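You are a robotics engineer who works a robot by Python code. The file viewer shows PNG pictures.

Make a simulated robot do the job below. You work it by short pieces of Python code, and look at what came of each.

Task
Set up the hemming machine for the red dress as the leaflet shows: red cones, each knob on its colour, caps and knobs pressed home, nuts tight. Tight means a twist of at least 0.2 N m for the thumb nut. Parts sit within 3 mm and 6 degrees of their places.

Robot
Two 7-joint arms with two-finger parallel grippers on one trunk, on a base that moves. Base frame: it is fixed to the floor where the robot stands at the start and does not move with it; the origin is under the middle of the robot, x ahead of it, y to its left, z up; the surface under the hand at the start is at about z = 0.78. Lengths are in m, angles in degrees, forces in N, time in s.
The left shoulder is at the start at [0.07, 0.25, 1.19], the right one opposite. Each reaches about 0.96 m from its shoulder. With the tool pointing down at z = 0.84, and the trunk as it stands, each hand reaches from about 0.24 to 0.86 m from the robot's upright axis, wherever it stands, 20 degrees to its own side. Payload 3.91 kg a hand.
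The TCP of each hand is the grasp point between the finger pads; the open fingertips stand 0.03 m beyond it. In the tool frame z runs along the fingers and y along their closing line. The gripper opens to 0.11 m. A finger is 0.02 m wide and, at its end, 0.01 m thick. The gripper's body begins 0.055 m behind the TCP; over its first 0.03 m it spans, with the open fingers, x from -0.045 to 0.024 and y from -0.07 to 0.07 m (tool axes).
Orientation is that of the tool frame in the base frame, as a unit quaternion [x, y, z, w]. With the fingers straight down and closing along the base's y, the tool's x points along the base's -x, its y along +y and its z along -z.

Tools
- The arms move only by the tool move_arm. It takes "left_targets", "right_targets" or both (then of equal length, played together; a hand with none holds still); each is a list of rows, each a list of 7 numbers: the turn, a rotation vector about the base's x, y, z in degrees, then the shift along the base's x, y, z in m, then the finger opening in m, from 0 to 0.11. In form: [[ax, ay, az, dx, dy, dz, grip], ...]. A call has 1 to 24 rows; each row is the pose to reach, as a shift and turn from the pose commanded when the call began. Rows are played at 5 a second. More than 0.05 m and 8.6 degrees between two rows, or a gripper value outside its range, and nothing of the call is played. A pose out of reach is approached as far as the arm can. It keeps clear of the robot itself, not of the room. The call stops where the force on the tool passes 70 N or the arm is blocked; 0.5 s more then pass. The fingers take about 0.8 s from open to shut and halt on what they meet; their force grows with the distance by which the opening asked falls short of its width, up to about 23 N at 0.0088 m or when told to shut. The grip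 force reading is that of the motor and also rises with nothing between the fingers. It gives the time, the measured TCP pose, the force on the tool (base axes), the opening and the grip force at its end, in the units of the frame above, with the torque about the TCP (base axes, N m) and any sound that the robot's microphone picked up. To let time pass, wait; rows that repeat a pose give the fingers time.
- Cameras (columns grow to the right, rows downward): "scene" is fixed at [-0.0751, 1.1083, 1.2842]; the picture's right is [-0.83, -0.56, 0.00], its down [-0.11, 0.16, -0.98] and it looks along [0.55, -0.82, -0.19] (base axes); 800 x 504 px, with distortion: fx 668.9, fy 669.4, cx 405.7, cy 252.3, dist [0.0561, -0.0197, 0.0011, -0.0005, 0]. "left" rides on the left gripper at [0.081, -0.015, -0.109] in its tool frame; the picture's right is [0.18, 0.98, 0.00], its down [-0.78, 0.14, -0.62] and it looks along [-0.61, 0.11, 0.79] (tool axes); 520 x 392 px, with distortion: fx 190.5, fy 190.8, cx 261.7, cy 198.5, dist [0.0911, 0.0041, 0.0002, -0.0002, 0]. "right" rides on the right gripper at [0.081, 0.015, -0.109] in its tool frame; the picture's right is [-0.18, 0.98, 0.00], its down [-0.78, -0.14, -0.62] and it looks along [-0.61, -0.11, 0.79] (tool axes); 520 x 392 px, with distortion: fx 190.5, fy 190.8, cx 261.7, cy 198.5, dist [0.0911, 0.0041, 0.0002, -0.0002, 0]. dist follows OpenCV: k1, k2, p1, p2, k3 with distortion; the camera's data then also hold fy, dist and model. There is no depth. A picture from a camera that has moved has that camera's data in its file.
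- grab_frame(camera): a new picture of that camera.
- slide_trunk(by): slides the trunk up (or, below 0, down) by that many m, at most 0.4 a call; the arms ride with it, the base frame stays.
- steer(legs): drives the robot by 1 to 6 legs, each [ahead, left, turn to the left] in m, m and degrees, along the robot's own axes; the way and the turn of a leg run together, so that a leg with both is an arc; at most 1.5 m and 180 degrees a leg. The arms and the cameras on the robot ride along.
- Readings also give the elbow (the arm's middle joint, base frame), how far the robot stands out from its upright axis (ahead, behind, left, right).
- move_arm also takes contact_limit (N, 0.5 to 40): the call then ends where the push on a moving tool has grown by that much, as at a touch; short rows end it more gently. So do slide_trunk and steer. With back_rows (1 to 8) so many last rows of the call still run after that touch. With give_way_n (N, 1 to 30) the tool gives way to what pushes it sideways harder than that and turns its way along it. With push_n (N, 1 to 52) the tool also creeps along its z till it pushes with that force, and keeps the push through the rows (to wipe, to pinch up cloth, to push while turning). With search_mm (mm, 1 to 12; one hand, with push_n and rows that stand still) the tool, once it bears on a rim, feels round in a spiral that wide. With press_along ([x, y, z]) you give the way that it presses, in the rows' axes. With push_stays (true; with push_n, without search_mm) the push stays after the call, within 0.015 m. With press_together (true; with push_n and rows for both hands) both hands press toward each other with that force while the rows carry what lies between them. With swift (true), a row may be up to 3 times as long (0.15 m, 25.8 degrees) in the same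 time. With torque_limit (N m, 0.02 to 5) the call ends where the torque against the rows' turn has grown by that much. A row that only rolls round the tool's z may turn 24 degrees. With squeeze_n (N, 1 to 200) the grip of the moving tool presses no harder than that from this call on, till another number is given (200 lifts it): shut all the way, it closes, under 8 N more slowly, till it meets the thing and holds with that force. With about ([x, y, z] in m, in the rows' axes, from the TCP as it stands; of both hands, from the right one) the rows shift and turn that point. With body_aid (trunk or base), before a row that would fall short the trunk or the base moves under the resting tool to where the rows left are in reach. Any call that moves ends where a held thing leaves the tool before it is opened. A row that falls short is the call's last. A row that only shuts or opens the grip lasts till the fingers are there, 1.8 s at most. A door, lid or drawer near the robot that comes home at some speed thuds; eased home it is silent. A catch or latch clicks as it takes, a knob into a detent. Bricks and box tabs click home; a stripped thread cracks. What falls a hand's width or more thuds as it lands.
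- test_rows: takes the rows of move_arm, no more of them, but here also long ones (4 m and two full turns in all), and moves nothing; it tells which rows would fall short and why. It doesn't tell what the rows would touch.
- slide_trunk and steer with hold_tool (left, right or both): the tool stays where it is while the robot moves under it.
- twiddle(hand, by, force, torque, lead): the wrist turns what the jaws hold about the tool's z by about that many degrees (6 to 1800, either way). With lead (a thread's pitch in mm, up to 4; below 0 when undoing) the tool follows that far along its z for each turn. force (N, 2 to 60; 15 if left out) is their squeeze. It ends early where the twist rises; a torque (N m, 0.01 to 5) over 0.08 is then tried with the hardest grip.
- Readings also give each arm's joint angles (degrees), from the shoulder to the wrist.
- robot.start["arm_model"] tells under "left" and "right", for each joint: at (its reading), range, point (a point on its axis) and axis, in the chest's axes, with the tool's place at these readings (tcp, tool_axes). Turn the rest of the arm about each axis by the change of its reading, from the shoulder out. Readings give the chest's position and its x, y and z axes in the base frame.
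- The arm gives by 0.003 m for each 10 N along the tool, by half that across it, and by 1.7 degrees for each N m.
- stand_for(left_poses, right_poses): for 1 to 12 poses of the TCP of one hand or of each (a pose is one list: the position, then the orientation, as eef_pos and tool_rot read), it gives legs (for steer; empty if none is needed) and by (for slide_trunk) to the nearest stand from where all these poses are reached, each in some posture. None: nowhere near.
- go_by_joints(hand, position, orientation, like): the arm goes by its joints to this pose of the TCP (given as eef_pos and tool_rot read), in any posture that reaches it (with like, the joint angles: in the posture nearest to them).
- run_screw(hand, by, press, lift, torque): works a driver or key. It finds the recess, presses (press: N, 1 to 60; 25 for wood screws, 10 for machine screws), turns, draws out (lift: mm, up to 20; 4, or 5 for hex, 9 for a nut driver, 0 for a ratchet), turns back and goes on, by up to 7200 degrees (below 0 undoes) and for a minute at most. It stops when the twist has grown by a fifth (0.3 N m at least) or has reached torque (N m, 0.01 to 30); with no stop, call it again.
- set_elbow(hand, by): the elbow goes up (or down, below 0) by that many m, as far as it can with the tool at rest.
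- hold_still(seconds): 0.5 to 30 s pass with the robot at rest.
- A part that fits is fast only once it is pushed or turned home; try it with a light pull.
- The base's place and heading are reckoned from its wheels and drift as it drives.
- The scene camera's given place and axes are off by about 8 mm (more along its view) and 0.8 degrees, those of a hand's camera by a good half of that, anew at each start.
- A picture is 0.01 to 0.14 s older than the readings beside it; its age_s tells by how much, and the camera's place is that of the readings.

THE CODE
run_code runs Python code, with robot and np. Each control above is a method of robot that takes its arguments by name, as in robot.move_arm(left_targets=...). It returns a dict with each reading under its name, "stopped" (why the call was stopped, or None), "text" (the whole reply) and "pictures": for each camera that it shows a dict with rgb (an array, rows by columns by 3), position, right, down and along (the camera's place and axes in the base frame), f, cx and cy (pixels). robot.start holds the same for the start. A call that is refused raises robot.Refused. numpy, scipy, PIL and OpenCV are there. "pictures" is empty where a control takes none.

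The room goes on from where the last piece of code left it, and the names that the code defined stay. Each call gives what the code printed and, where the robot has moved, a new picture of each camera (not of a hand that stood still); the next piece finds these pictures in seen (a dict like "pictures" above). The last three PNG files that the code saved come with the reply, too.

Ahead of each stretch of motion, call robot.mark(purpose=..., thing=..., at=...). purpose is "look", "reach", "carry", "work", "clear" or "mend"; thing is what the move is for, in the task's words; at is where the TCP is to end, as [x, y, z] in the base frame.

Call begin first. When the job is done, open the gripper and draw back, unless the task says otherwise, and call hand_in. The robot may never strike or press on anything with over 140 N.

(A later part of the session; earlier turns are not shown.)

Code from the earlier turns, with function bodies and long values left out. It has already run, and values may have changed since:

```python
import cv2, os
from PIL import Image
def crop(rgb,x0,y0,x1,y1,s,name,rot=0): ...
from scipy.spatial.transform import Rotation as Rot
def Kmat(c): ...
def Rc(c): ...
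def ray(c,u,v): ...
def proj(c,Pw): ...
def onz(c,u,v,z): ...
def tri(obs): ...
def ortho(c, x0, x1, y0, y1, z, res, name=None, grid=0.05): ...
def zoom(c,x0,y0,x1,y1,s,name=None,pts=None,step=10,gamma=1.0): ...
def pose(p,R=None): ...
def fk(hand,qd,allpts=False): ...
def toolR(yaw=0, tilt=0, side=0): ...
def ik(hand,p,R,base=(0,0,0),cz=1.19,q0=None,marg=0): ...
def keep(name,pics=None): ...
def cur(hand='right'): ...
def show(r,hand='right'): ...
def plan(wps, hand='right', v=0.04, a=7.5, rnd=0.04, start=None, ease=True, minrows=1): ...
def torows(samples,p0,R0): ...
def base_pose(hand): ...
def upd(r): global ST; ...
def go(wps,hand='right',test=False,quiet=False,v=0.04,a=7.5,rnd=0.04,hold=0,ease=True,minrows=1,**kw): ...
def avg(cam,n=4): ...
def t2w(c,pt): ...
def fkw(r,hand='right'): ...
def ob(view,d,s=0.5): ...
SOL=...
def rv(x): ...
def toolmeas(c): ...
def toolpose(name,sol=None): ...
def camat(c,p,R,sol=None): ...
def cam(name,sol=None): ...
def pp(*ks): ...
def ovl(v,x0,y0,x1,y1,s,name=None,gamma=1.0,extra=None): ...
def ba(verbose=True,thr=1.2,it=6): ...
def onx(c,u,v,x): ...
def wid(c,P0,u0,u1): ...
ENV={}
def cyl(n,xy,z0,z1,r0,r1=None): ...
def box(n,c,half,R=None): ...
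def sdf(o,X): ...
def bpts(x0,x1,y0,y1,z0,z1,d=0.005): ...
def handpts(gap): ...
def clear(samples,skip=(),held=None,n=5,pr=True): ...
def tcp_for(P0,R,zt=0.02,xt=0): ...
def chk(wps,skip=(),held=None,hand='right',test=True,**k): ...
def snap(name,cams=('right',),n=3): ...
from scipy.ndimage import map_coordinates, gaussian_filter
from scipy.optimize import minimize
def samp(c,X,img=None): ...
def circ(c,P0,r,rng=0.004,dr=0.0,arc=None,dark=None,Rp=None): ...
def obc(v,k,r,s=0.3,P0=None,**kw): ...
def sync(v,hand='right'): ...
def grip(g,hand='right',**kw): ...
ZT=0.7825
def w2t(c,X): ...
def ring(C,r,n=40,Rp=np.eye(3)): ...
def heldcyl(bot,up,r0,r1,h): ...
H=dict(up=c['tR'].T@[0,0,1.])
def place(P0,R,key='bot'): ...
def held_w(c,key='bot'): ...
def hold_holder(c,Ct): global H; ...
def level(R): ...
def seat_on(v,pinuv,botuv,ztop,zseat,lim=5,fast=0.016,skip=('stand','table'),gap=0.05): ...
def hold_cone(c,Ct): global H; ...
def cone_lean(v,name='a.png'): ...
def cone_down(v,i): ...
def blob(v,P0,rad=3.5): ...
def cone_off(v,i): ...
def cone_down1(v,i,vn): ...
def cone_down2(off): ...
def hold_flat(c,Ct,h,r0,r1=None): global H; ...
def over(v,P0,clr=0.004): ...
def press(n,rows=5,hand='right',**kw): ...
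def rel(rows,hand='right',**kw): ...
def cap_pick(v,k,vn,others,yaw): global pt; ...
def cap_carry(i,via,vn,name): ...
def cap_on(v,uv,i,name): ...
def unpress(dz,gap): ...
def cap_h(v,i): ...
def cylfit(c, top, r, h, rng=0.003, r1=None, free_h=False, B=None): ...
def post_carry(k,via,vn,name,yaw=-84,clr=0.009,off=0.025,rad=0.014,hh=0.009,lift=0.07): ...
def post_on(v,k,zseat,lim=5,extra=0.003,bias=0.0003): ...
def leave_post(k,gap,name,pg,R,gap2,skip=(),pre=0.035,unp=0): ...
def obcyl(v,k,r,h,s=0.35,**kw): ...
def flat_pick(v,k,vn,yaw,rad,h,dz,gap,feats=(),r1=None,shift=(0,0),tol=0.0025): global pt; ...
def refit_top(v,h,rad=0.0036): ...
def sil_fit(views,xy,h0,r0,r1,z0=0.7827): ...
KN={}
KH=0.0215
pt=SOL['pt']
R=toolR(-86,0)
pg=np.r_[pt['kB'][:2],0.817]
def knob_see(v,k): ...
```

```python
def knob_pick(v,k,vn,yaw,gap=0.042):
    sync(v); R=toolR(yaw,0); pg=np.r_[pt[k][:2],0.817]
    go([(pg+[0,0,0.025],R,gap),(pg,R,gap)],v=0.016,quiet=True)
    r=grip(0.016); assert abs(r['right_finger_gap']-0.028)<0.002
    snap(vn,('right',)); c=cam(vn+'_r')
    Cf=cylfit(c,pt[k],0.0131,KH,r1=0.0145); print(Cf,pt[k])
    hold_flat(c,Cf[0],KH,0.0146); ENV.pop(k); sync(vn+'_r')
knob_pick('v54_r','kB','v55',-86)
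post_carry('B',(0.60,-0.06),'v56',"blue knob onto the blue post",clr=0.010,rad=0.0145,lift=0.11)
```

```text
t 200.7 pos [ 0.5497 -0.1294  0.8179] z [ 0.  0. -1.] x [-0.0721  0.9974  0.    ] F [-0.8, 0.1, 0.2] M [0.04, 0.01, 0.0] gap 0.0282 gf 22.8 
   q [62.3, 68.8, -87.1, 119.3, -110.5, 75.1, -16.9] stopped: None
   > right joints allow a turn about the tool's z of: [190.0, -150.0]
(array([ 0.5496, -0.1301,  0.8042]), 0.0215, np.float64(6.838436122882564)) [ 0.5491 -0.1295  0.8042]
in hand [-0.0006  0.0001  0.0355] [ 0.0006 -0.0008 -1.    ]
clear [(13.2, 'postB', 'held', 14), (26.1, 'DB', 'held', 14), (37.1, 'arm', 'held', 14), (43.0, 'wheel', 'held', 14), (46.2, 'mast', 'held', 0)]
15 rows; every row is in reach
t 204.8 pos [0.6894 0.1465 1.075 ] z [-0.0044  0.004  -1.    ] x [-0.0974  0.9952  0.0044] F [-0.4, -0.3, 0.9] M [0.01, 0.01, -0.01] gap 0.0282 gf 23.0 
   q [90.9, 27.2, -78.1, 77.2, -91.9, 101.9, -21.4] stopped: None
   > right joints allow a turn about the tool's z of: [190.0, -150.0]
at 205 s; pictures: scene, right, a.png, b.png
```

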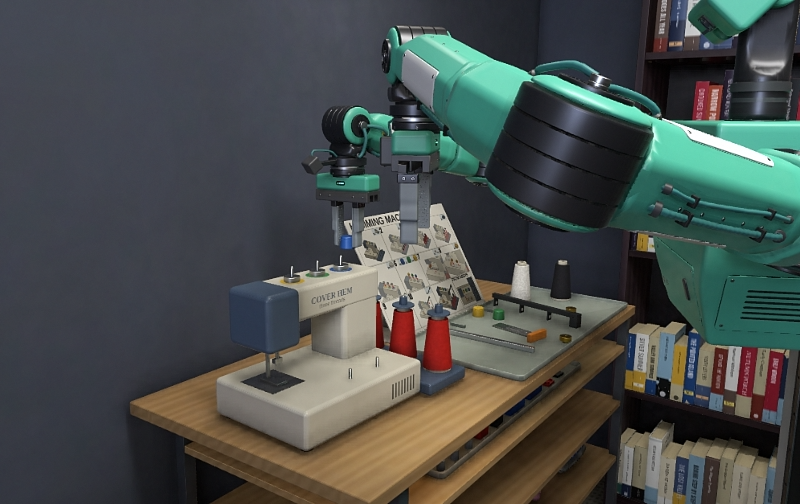

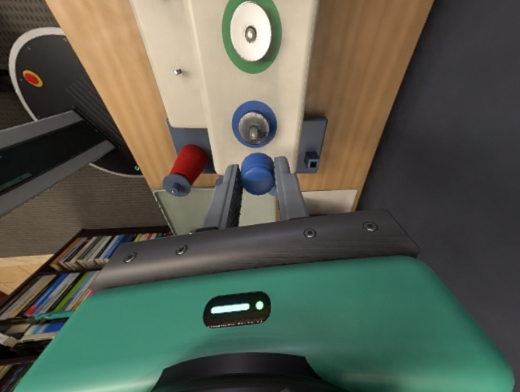

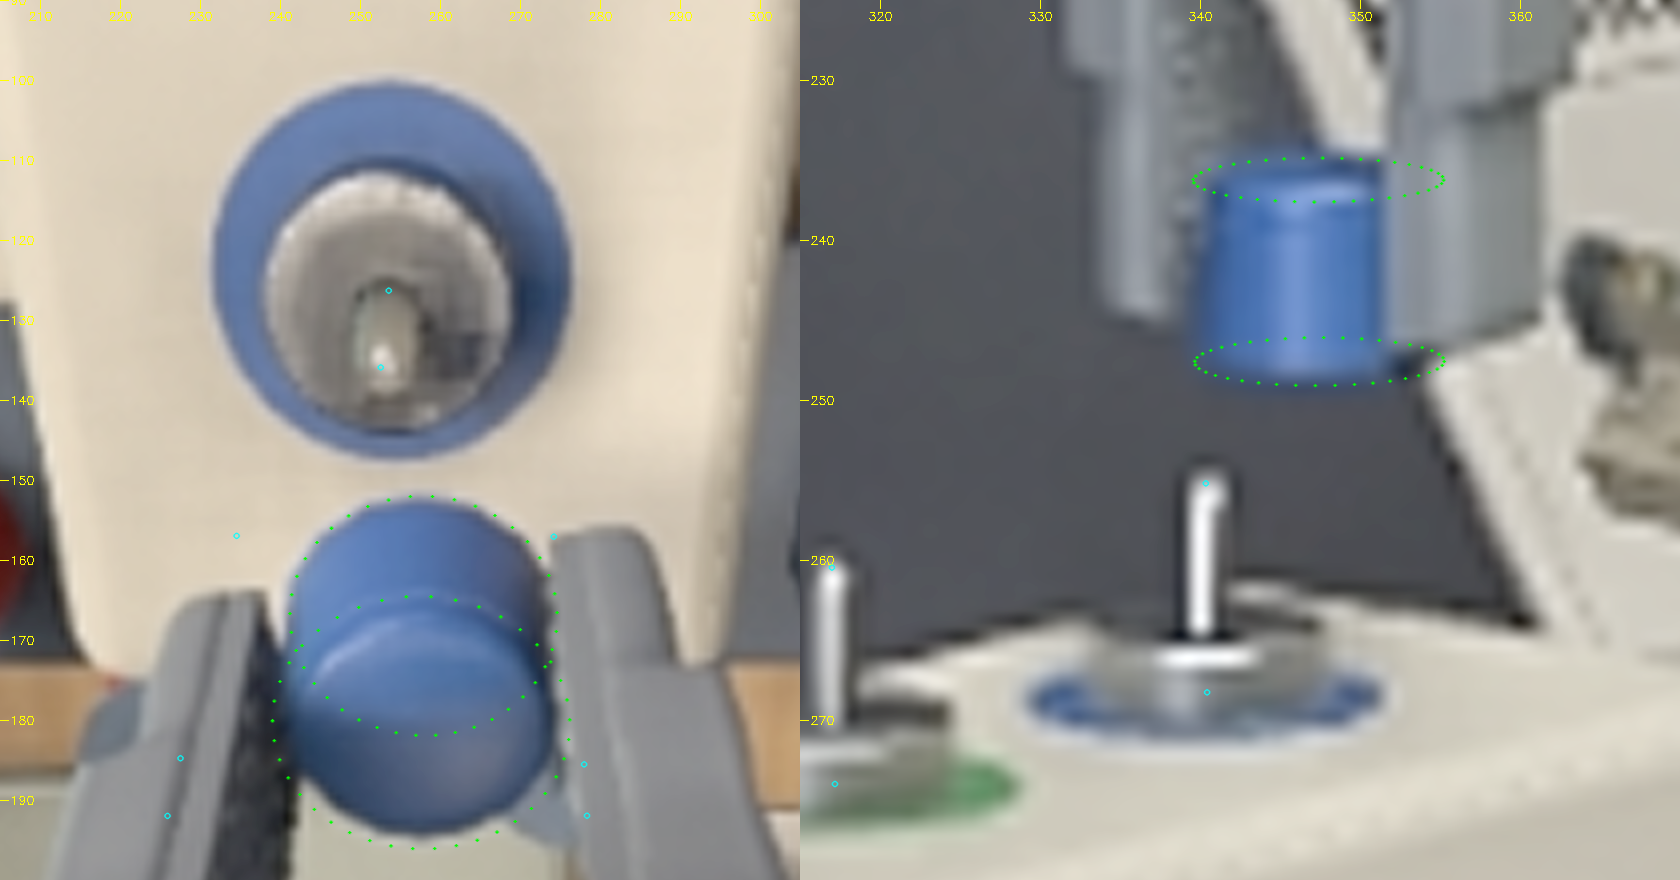

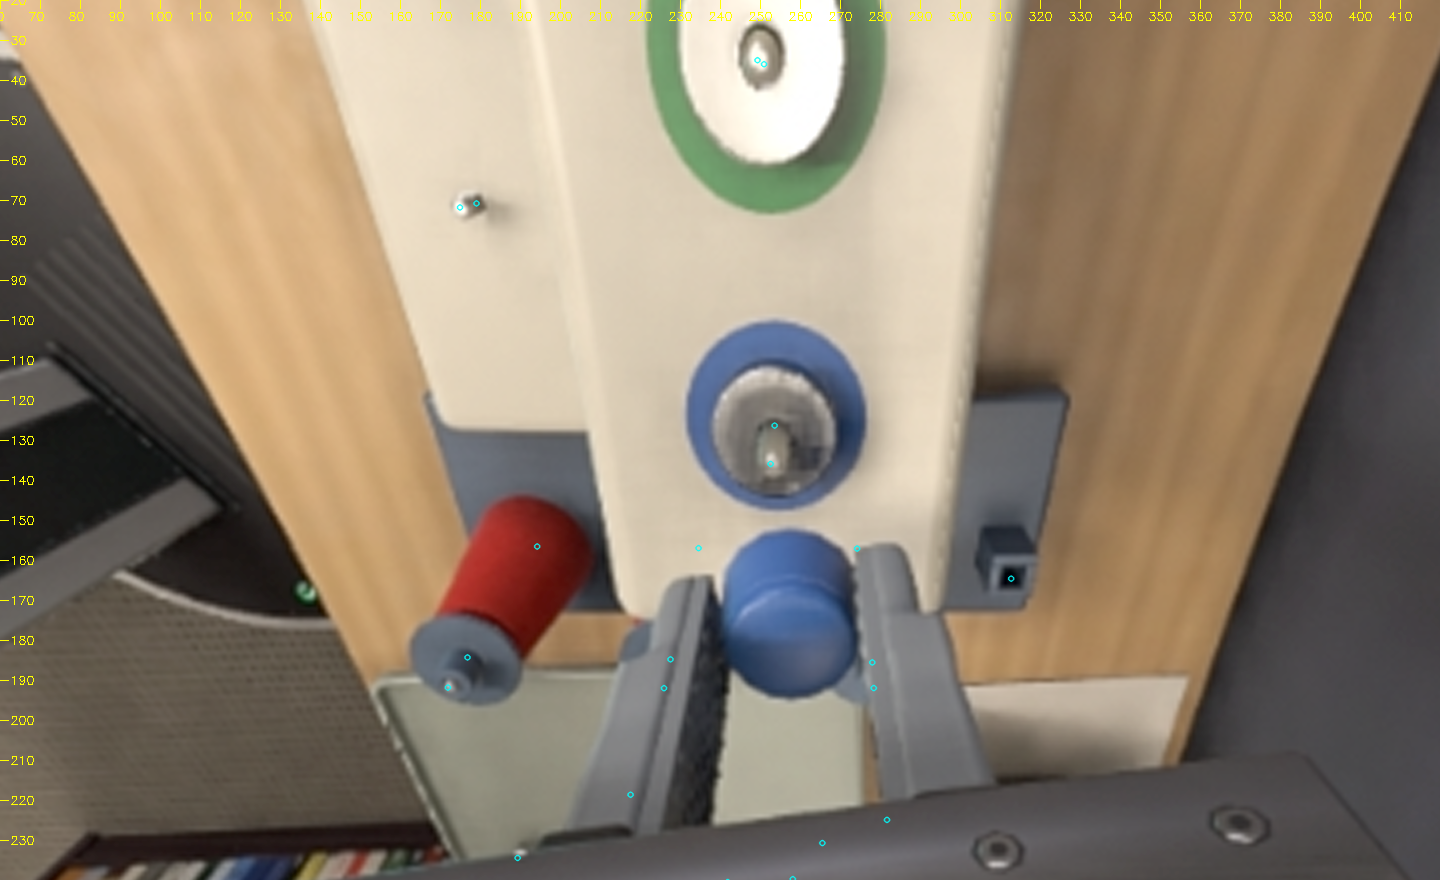

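```python
obc('v56_r','Bb',0.021,s=0.25); obc('v56_r','Gb',0.021,s=0.5,arc=(180,360))
ob('v56_r',dict(Bt=(252.9,135.3,0.4),s1t=(175.3,71.4),s1b=(179.3,70.6),p1t=(172.4,191.2),sock=(312.8,164.3)))
ba(False); pt=SOL['pt']; print(SOL['view']['v56_r']*1000)
def knob_on(v,k,name):
    c=cam(v); Cf=cylfit(c,held_w(c,'top'),0.0131,KH,r1=0.0145,rng=0.002); print('moved in hand',(Cf[0]-held_w(c,'top'))*1000)
    r,seat=post_on(v,k,pt[k+'b'][2]+0.009,lim=6,extra=0.001)
    if r['right_eef_pos'][2]>seat[2]+0.008: print('NOT ON'); return r
    robot.mark(purpose="work",thing=name,at=list(seat)); return press(20)
r=knob_on('v56_r','B',"press the blue knob home")
snap('v57',('scene',)); zoom(cam('v57_s'),275,235,365,295,14,'a.png',gamma=0.8)
```

```text
v56_r Bb [0.688  0.1697 1.0045] r 21.0 sc 10.5 [254.1 125.9]
v56_r Gb [0.6928 0.2296 1.0045] r 21.0 sc 10.8 [251.5  35.1]
[-0.3889 -0.2502  0.3066 -0.0517  0.2332 -0.0346]
moved in hand [-0.1781  0.0277  0.    ]
post [0.6876 0.1697 1.0291]
shift mm [-1.8294 24.7933 -6.5287]
seat [0.6874 0.1702 1.049 ]
t 207.6 pos [0.6862 0.1702 1.0483] z [ 0.0073 -0.0039 -1.    ] x [-0.0974  0.9952 -0.0046] F [0.4, -0.7, 0.6] M [0.01, -0.07, 0.03] gap 0.0282 gf 22.4 
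   q [89.3, 24.2, -79.4, 75.1, -93.9, 99.6, -20.8] stopped: None
   > right joints allow a turn about the tool's z of: [190.0, -150.0]
t 208.9 pos [0.686 0.17  1.048] z [ 0.0125  0.0049 -0.9999] x [-0.0989  0.9951  0.0036] F [0.0, -3.7, 19.1] M [-0.07, -0.06, 0.01] gap 0.0283 gf 22.8 
   q [89.1, 24.1, -79.5, 74.9, -94.2, 99.2, -21.0] stopped: None
   > right joints allow a turn about the tool's z of: [190.0, -150.0]
   > heard: snap
at 209 s; pictures: scene, right, a.png
```

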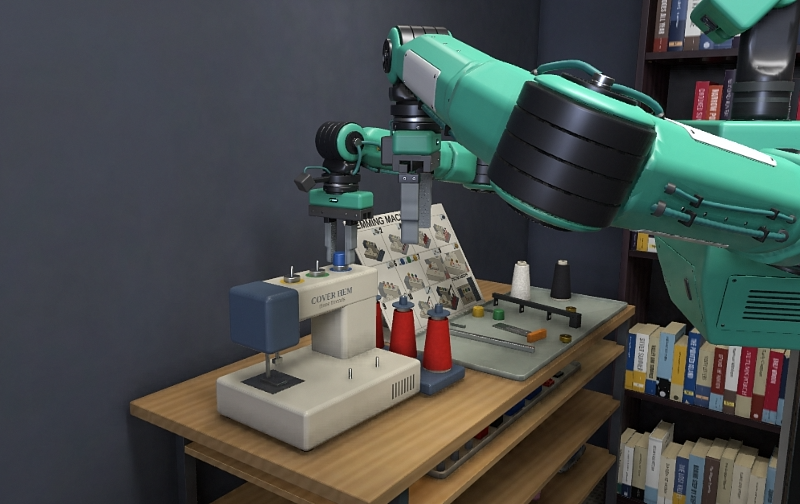

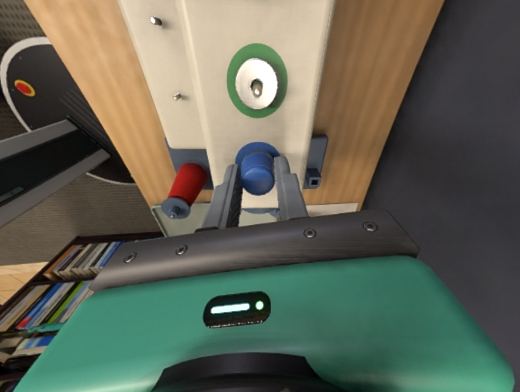

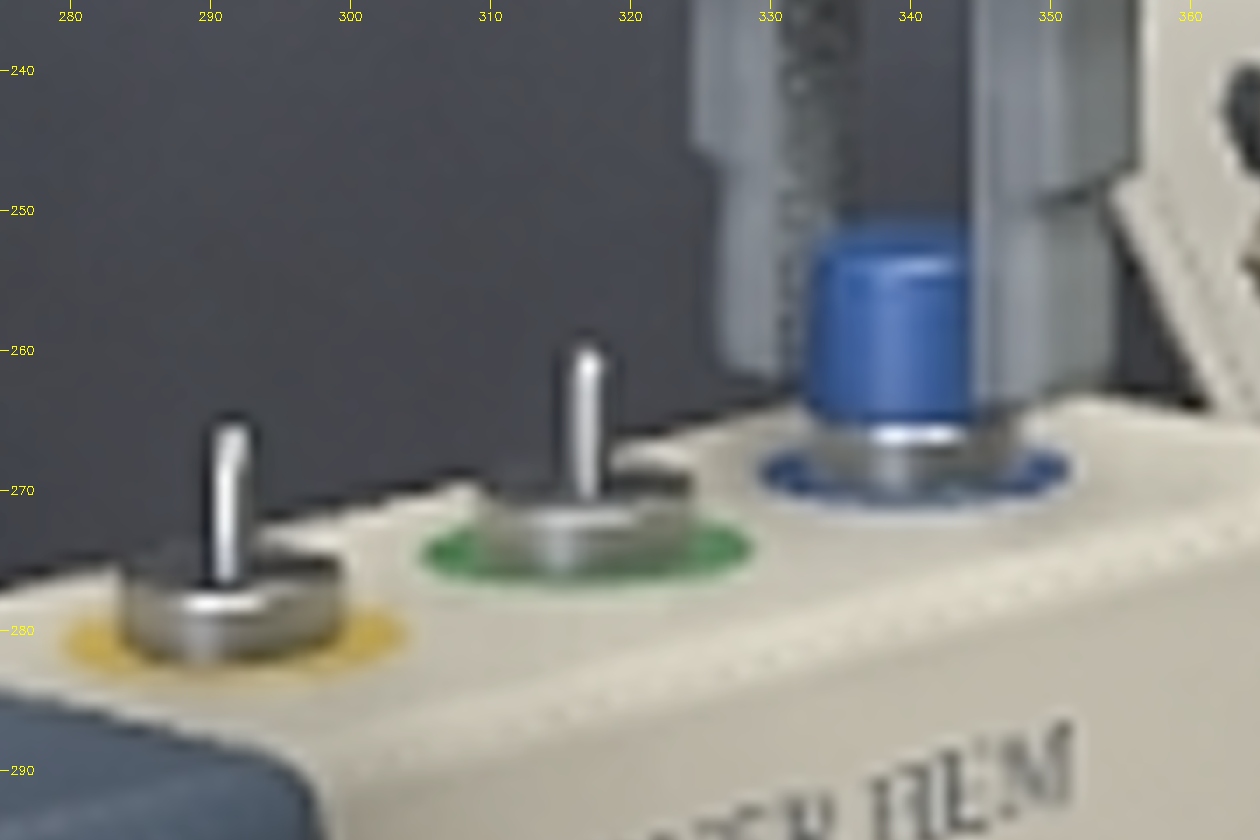

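```python
cyl('KB',pt['Bb'],1.013,1.036,0.0146,0.0132)
R=toolR(-100,0); pg=np.r_[pt['kG'][:2],0.817]
r=leave_post('B',0.042,("blue knob","green knob"),pg,R,0.042,pre=0.04,unp=0.0115)
snap('v58',('right',)); knob_see('v58_r','kG')
```

```text
t 210.0 pos [0.686  0.1701 1.0468] z [ 0.0016 -0.0042 -1.    ] x [-0.0989  0.9951 -0.0043] F [0.6, -0.2, -0.1] M [-0.01, -0.02, 0.01] gap 0.0423 gf 0.0 
   q [89.2, 24.2, -79.4, 75.2, -93.7, 99.7, -20.8] stopped: None
   > right joints allow a turn about the tool's z of: [190.0, -150.0]
clear [(4.8, 'kG', 'fing', 19), (5.8, 'kY', 'fing', 19), (6.0, 'KB', 'fing', 0), (17.0, 'postB', 'fing', 0), (17.4, 'DB', 'fing', 0)]
20 rows; every row is in reach
t 214.9 pos [ 0.6183 -0.3772  0.8586] z [ 0.0015  0.0013 -1.    ] x [0.1733 0.9849 0.0015] F [0.3, -1.0, 0.5] M [0.02, 0.01, 0.0] gap 0.0423 gf 0.1 
   q [67.0, 93.9, -88.3, 105.2, -94.4, 68.8, -43.5] stopped: None
   > right joints allow a turn about the tool's z of: [210.0, -120.0]
(array([ 0.6177, -0.3782,  0.8042]), 0.0215, np.float64(6.9764334563761405)) [ 0.6181 -0.3783  0.8042]
at 215 s; pictures: scene, right, a.png
```

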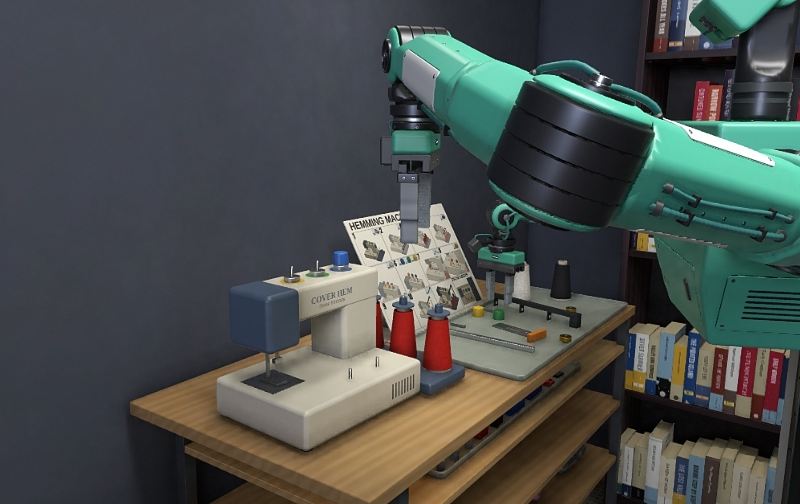

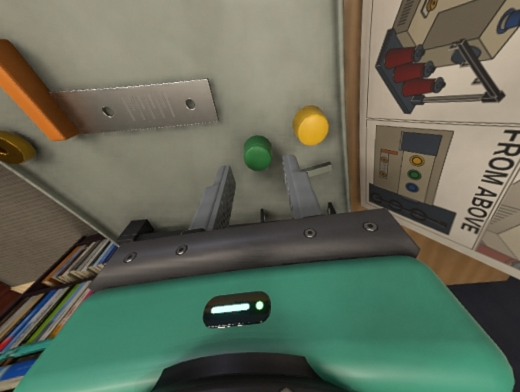

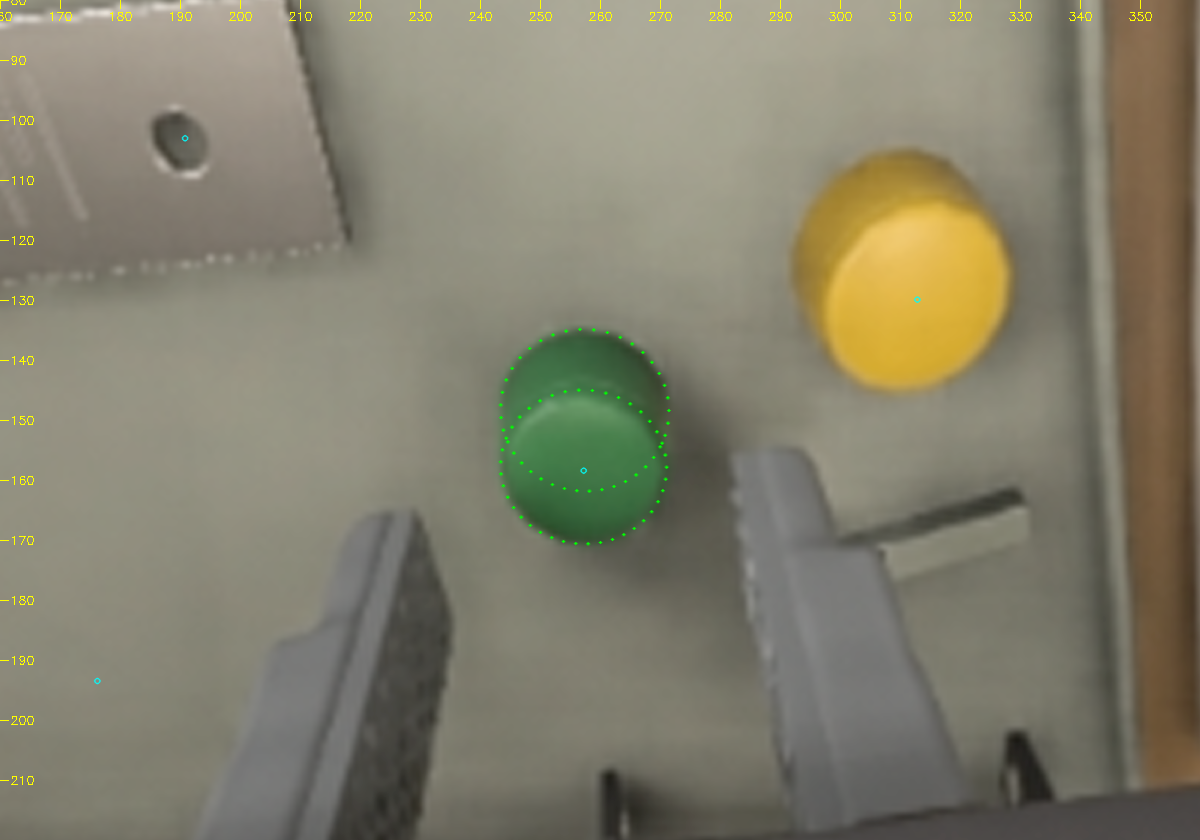

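```python
knob_pick('v58_r','kG','v59',-100,gap=0.039)
post_carry('G',(0.63,-0.17),'v60',"green knob onto the green post",clr=0.013,rad=0.0145,lift=0.08)
```

```text
t 216.9 pos [ 0.6183 -0.3793  0.8158] z [ 0.0002  0.0028 -1.    ] x [0.1733 0.9849 0.0028] F [0.2, 0.0, 0.5] M [-0.01, 0.0, 0.01] gap 0.0282 gf 22.5 
   q [63.5, 91.5, -90.7, 102.6, -95.7, 63.1, -43.2] stopped: None
   > right joints allow a turn about the tool's z of: [210.0, -120.0]
(array([ 0.6184, -0.3795,  0.8042]), 0.0215, np.float64(6.290014063972107)) [ 0.6177 -0.3782  0.8042]
in hand [0.0002 0.0001 0.0331] [ 0.0012  0.0003 -1.    ]
clear [(8.0, 'KB', 'held', 19), (14.4, 'kY', 'fing', 0), (15.6, 'postG', 'held', 20), (19.3, 'postB', 'held', 19), (28.1, 'rib2', 'fing', 0)]
21 rows; every row is in reach
t 222.2 pos [0.6941 0.2056 1.075 ] z [-0.0016  0.0042 -1.    ] x [-0.1045  0.9945  0.0043] F [1.0, 0.2, 0.0] M [-0.02, 0.01, 0.01] gap 0.0282 gf 23.1 
   q [92.0, 18.4, -79.4, 66.9, -92.6, 100.7, -23.2] stopped: None
   > right joints allow a turn about the tool's z of: [190.0, -140.0]
at 222 s; pictures: scene, right, a.png, b.png
```

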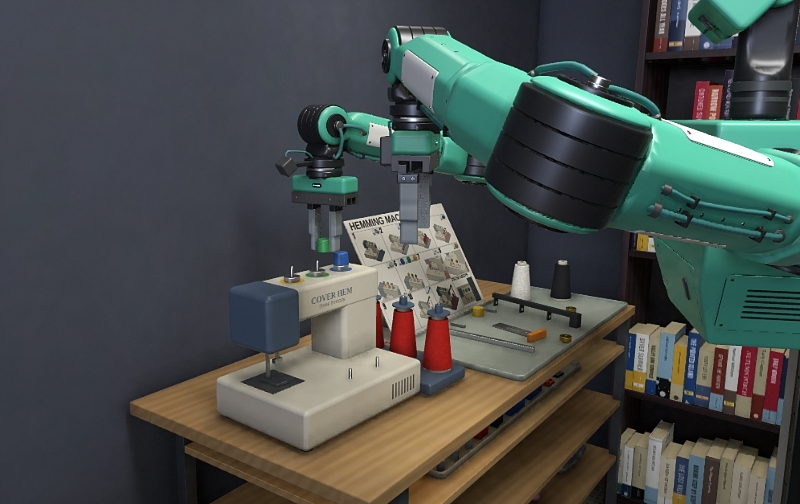

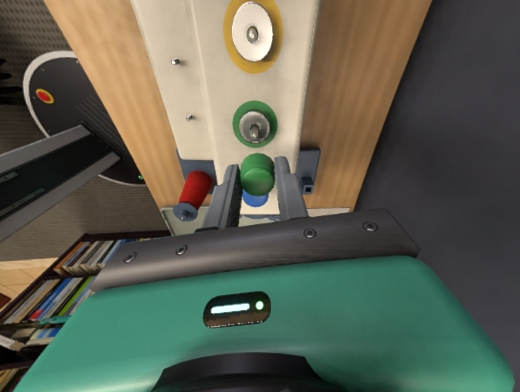

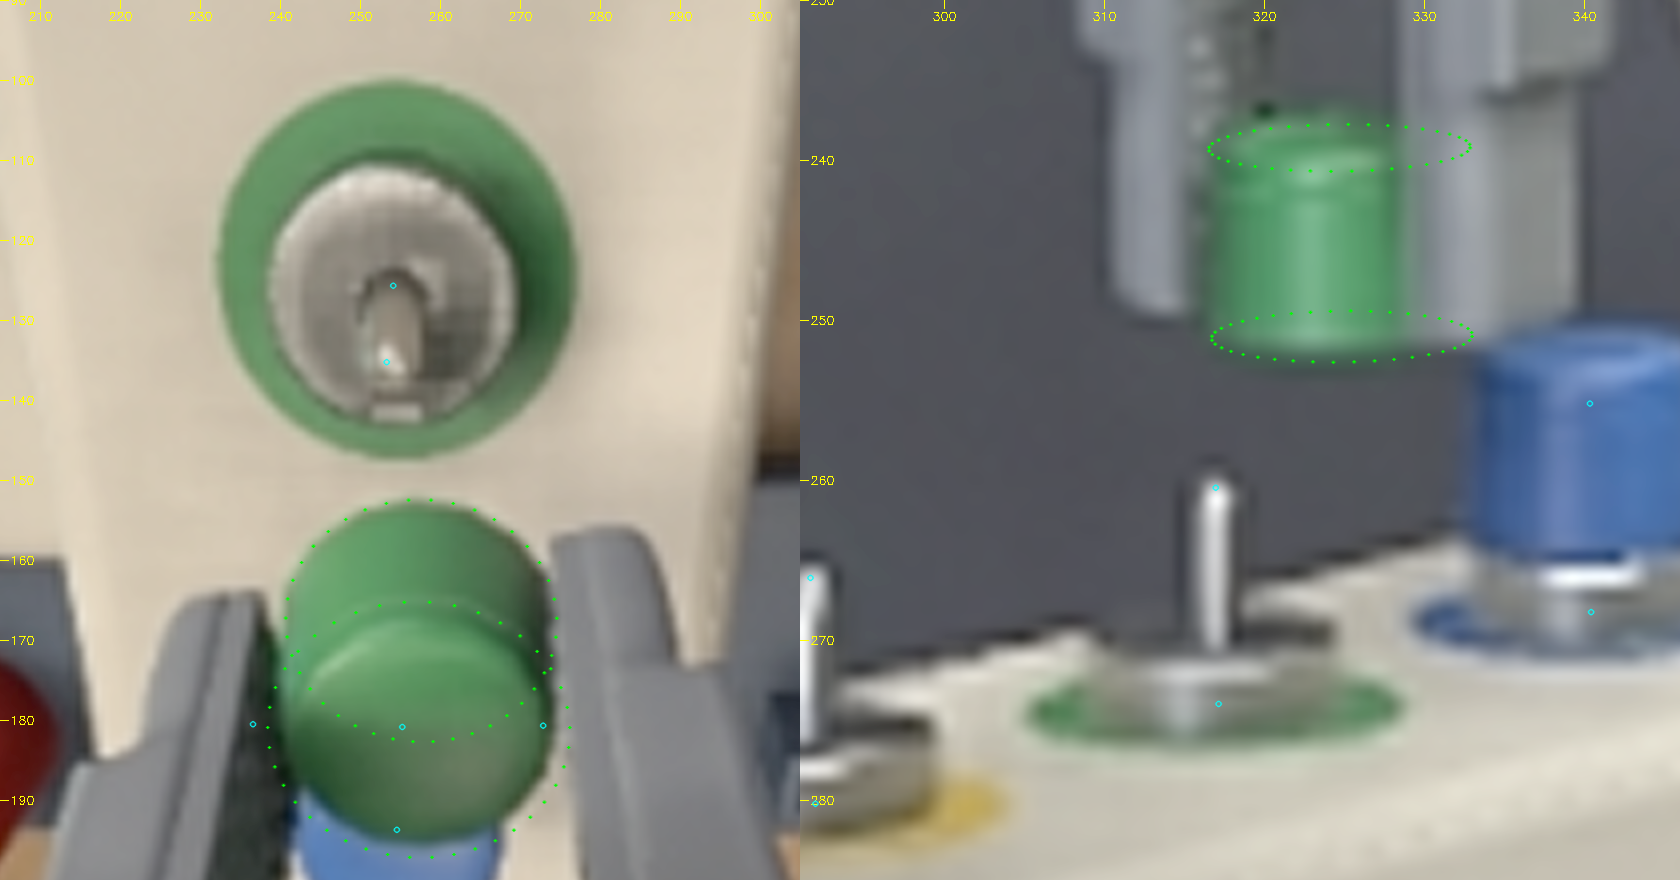

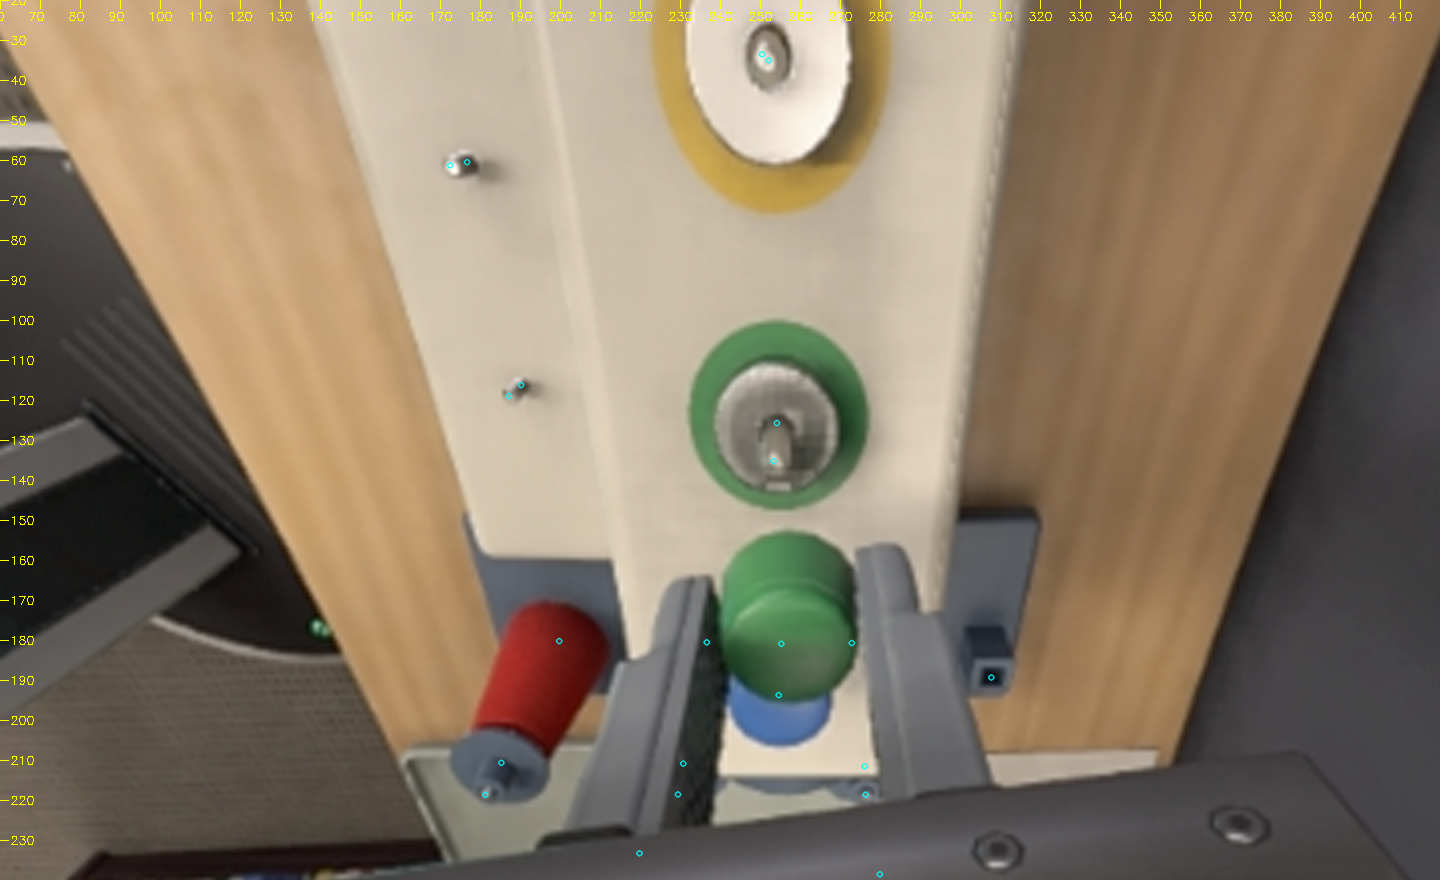

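```python
obc('v60_r','Gb',0.021,s=0.25); obc('v60_r','Yb',0.021,s=0.5,arc=(180,360))
ob('v60_r',dict(Gt=(253.9,135,0.4),s2t=(173.2,61.5),s2b=(177.3,61),s1t=(187.6,118.8),s1b=(190.5,116.2),p1t=(181.7,218.5),sock=(308,189.2)))
ba(False); pt=SOL['pt']; print(SOL['view']['v60_r']*1000)
r=knob_on('v60_r','G',"press the green knob home")
```

```text
v60_r Gb [0.6929 0.2291 1.0045] r 21.0 sc 9.9 [254.7 125.8]
v60_r Yb [0.6978 0.2889 1.0045] r 21.0 sc 7.4 [252.8  35.2]
[-0.4427  0.1487  0.2757  0.2185  0.2454 -0.1489]
moved in hand [-0.0323 -0.0406  0.    ]
post [0.6925 0.2295 1.029 ]
shift mm [-1.2063 23.9748 -9.3083]
seat [0.6924 0.2292 1.0466]
t 225.0 pos [0.6949 0.2294 1.0443] z [-0.0045  0.004  -1.    ] x [-0.1045  0.9945  0.0045] F [-1.5, 0.4, -0.1] M [-0.01, 0.04, 0.0] gap 0.0282 gf 23.2 
   q [90.1, 15.3, -80.6, 63.5, -94.0, 98.2, -23.8] stopped: None
   > right joints allow a turn about the tool's z of: [190.0, -140.0]
t 226.2 pos [0.6929 0.2292 1.0433] z [ 0.001   0.0071 -1.    ] x [-0.1045  0.9945  0.007 ] F [-1.0, -1.5, 18.8] M [0.01, 0.03, 0.08] gap 0.028 gf 23.1 
   q [89.9, 15.3, -80.6, 63.4, -94.3, 97.7, -24.0] stopped: None
   > right joints allow a turn about the tool's z of: [200.0, -140.0]
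   > heard: snap
at 226 s; pictures: scene, right
```

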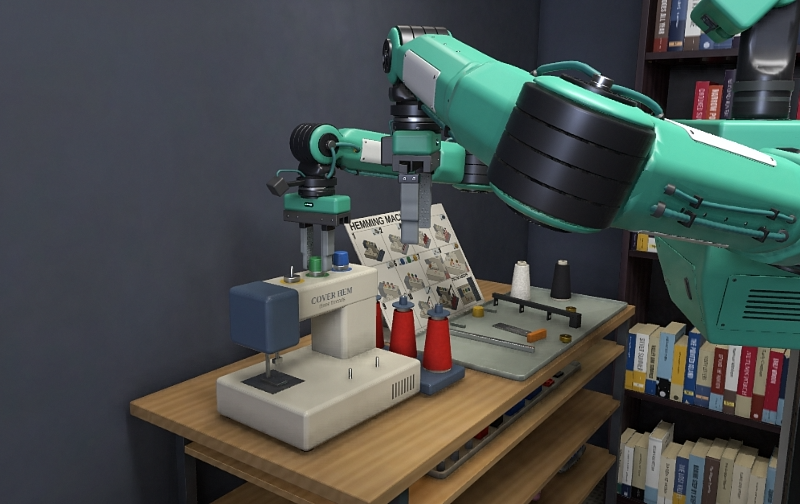

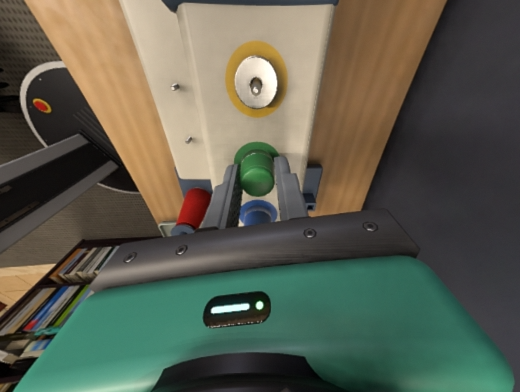

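```python
cyl('KG',pt['Gb'],1.013,1.036,0.0146,0.0132)
c=cam('v58_r'); print([onz(c,u,v,z) for u,v,z in((336,100,0.783),(339,140,0.783),(342.5,100,0.789),(345,140,0.789))])
box('rimB',[0.7065,-0.37,0.784],[0.004,0.33,0.006],Rot.from_euler('z',-1.2,degrees=True))
for yw in(-90,-75,-60,-45,-30):
    R=toolR(yw,0); p=np.r_[pt['kY'][:2],0.817]; print(yw,clear([(p+[0,0,z],R,0.039) for z in(0,.02,.04)],skip=('table','kY'),n=3,pr=False))
```

```text
[array([ 0.6977, -0.3615,  0.783 ]), array([ 0.6968, -0.3987,  0.783 ]), array([ 0.7012, -0.3617,  0.789 ]), array([ 0.7005, -0.3977,  0.789 ])]
-90 [(1.1, 'rimB', 'fing', 0), (16.9, 'leaf', 'fing', 0), (36.8, 'rib2', 'fing', 0)]
-75 [(-0.2, 'rimB', 'fing', 0), (15.9, 'leaf', 'fing', 0), (29.6, 'rib2', 'fing', 0)]
-60 [(0.6, 'rimB', 'fing', 0), (13.3, 'leaf', 'body', 0), (23.3, 'rib2', 'fing', 0)]
-45 [(3.5, 'rimB', 'fing', 0), (13.6, 'leaf', 'body', 0), (18.7, 'rib2', 'fing', 0)]
-30 [(8.2, 'rimB', 'fing', 0), (16.0, 'rib2', 'fing', 0), (18.3, 'leaf', 'body', 0)]
at 226 s; pictures: none, as the robot has not moved
```

```python
R=toolR(-32,0); pg=np.r_[pt['kY'][:2],0.817]
p0,R0=cur()
robot.mark(purpose="clear",thing="green knob",at=list(p0+[0,0,0.05]))
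unpress(0.0115,0.042); snap('v61',('right',),1); sync('v61_r')
w=[(p0+[0,0,0.045],R0,0.042,0.025),([0.66,0.07,1.09],R0),([0.655,-0.32,0.945],R,0.042),(pg+[-0.002,0,0.04],R,0.042)]
o=clear(plan(w,start=(*base_pose('right'),0.042),rnd=0.035)+[(pg,R,0.039)],skip=('table','stand','arm')); assert o[0][0]>3
t=go(w+[(pg,R)],rnd=0.035,test=True); assert 'every row' in t['text']
robot.mark(purpose="reach",thing="yellow knob",at=list(pg))
r=go(w,rnd=0.035)
snap('v62',('right',)); knob_see('v62_r','kY')
```

```text
t 227.3 pos [0.6941 0.2281 1.0451] z [ 0.0016 -0.0042 -1.    ] x [-0.1073  0.9942 -0.0043] F [-0.5, 0.0, -0.5] M [-0.01, 0.01, -0.04] gap 0.0424 gf 0.0 
   q [90.2, 15.1, -80.9, 63.2, -94.3, 98.3, -24.0] stopped: None
   > right joints allow a turn about the tool's z of: [200.0, -140.0]
clear [(5.3, 'kY', 'fing', 20), (5.9, 'KG', 'fing', 0), (7.5, 'rimB', 'fing', 20), (15.1, 'DG', 'fing', 0), (16.1, 'postG', 'fing', 0)]
21 rows; every row is in reach
t 232.4 pos [ 0.6702 -0.3671  0.858 ] z [-0.0071  0.0041 -1.    ] x [-0.8476  0.5306  0.0082] F [-0.3, -0.8, -0.6] M [-0.02, 0.01, -0.02] gap 0.0424 gf 0.1 
   q [63.3, 87.0, -81.7, 96.2, -93.2, 71.9, -114.2] stopped: None
   > right joints allow a turn about the tool's z of: [280.0, -50.0]
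(array([ 0.6727, -0.3707,  0.8042]), 0.0215, np.float64(5.836928899675837)) [ 0.6717 -0.3707  0.8042]
at 232 s; pictures: scene, right, a.png
```

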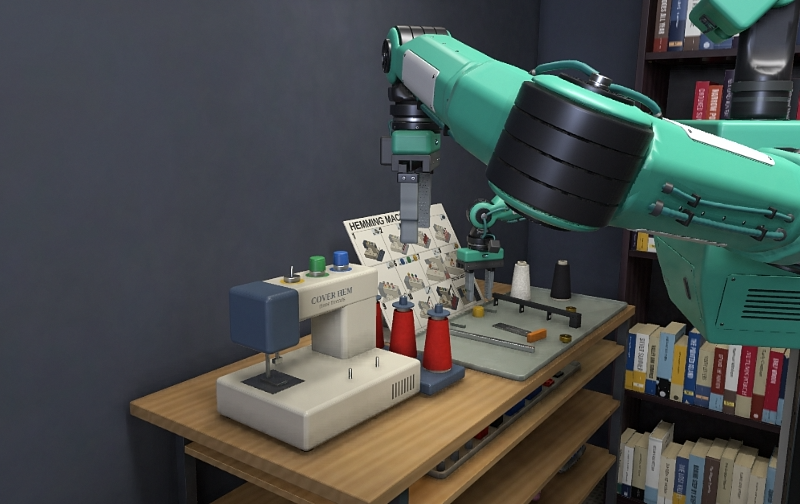

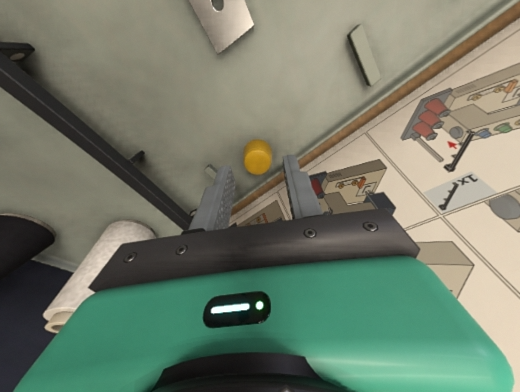

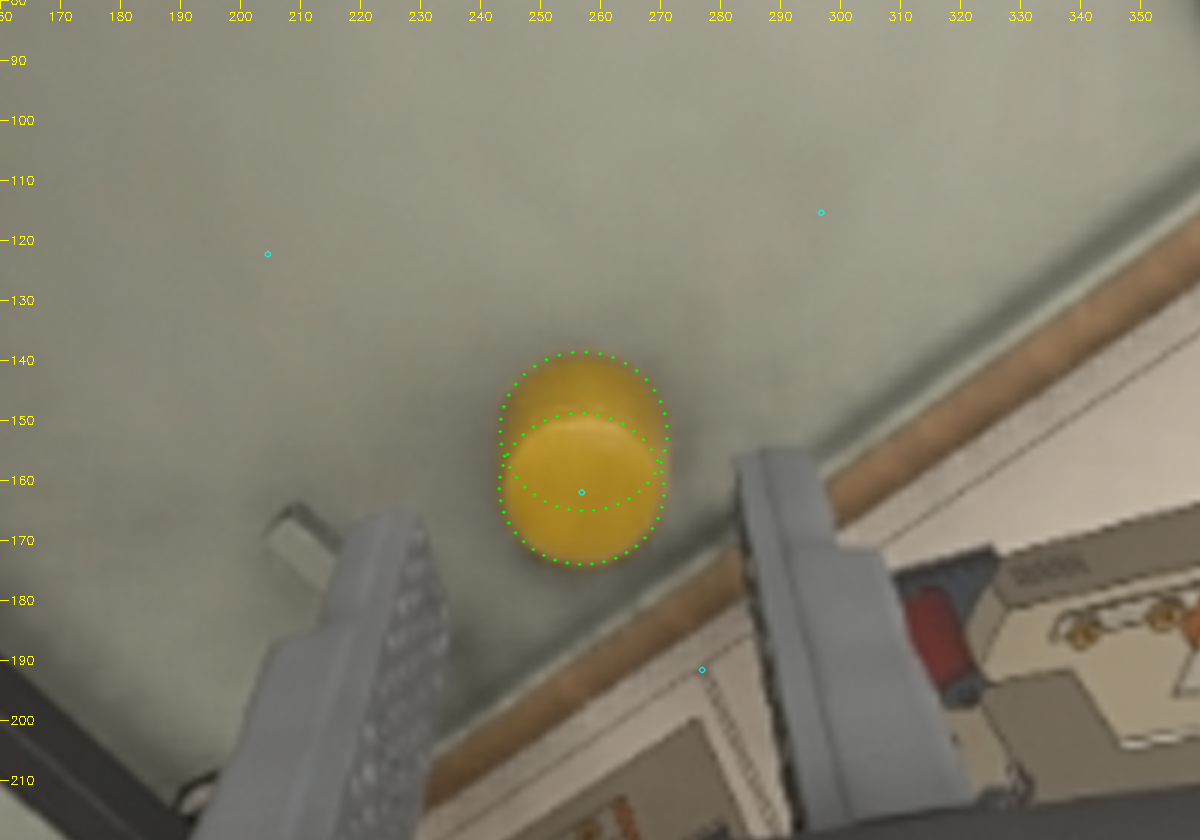

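```python
knob_pick('v62_r','kY','v63',-32,gap=0.039)
def post_carry2(k,via,vn,name,yaw=-84,clr=0.009,off=0.025,rad=0.014,lift=0.07):
    p0,R0=base_pose('right'); R=level(toolR(yaw,0)); P_=pt[k+'t']; hov=place(P_+np.r_[-off*R.apply([1,0,0])[:2],clr],R)
    w=[(p0+[-0.008,0,lift],R0,None,0.03),([*via,1.045],R),([P_[0]-0.02,0.06,hov[2]+0.016],R),(hov+[0,-0.015,0.006],R),(hov,R,None,0.02)]
    o=clear(plan(w,start=(p0,R0,2*rad),rnd=0.06),skip=('table',),held=H['pts']); assert o[0][0]>6
    t=go(w,rnd=0.06,test=True); assert 'every row' in t['text']
    robot.mark(purpose="carry",thing=name,at=list(place(pt[k+'b']+[0,0,0.009],R)))
    go(w,rnd=0.06); snap(vn,('right','scene')); c=cam(vn+'_r')
    ex=np.vstack([ring(held_w(c),rad),ring(held_w(c,'top'),0.0131)])
    a=ovl(vn+'_r',205,90,305,200,8,None,gamma=0.7,extra=ex); u=proj(cam(vn+'_s'),P_)[0]; b=ovl(vn+'_s',int(u[0])-25,int(u[1])-30,int(u[0])+30,int(u[1])+25,16,None,gamma=0.7,extra=ex)
    Image.fromarray(np.hstack([a,b])).save('a.png'); ovl(vn+'_r',60,20,420,240,4,'b.png',gamma=0.8)
post_carry2('Y',(0.645,-0.13),'v64',"yellow knob onto the yellow post",clr=0.013,rad=0.0145,lift=0.08)
```

```text
t 234.3 pos [ 0.6718 -0.3709  0.8157] z [ 0.0025  0.0014 -1.    ] x [-0.8476  0.5306 -0.0014] F [-0.3, 0.3, -0.2] M [0.02, -0.02, -0.02] gap 0.0282 gf 22.7 
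   q [59.8, 85.1, -83.4, 93.3, -94.2, 66.3, -114.7] stopped: None
   > right joints allow a turn about the tool's z of: [280.0, -50.0]
(array([ 0.6718, -0.3712,  0.8042]), 0.0215, np.float64(5.771004696860981)) [ 0.6727 -0.3707  0.8042]
in hand [-0.0001 -0.0001  0.033 ] [-0.0002  0.0028 -1.    ]
clear [(8.9, 'KG', 'held', 20), (15.2, 'KB', 'held', 18), (15.4, 'rimB', 'fing', 0), (15.9, 'postY', 'held', 21), (20.2, 'postG', 'held', 20)]
22 rows; every row is in reach
t 239.9 pos [0.6984 0.2626 1.0762] z [ 0.  0. -1.] x [-0.1031  0.9947  0.    ] F [-0.5, 1.1, -0.4] M [0.0, -0.03, -0.04] gap 0.0282 gf 23.3 
   q [94.3, 9.1, -82.4, 54.1, -91.6, 99.0, -26.6] stopped: None
   > right joints allow a turn about the tool's z of: [200.0, -140.0]
at 240 s; pictures: scene, right, a.png, b.png
```

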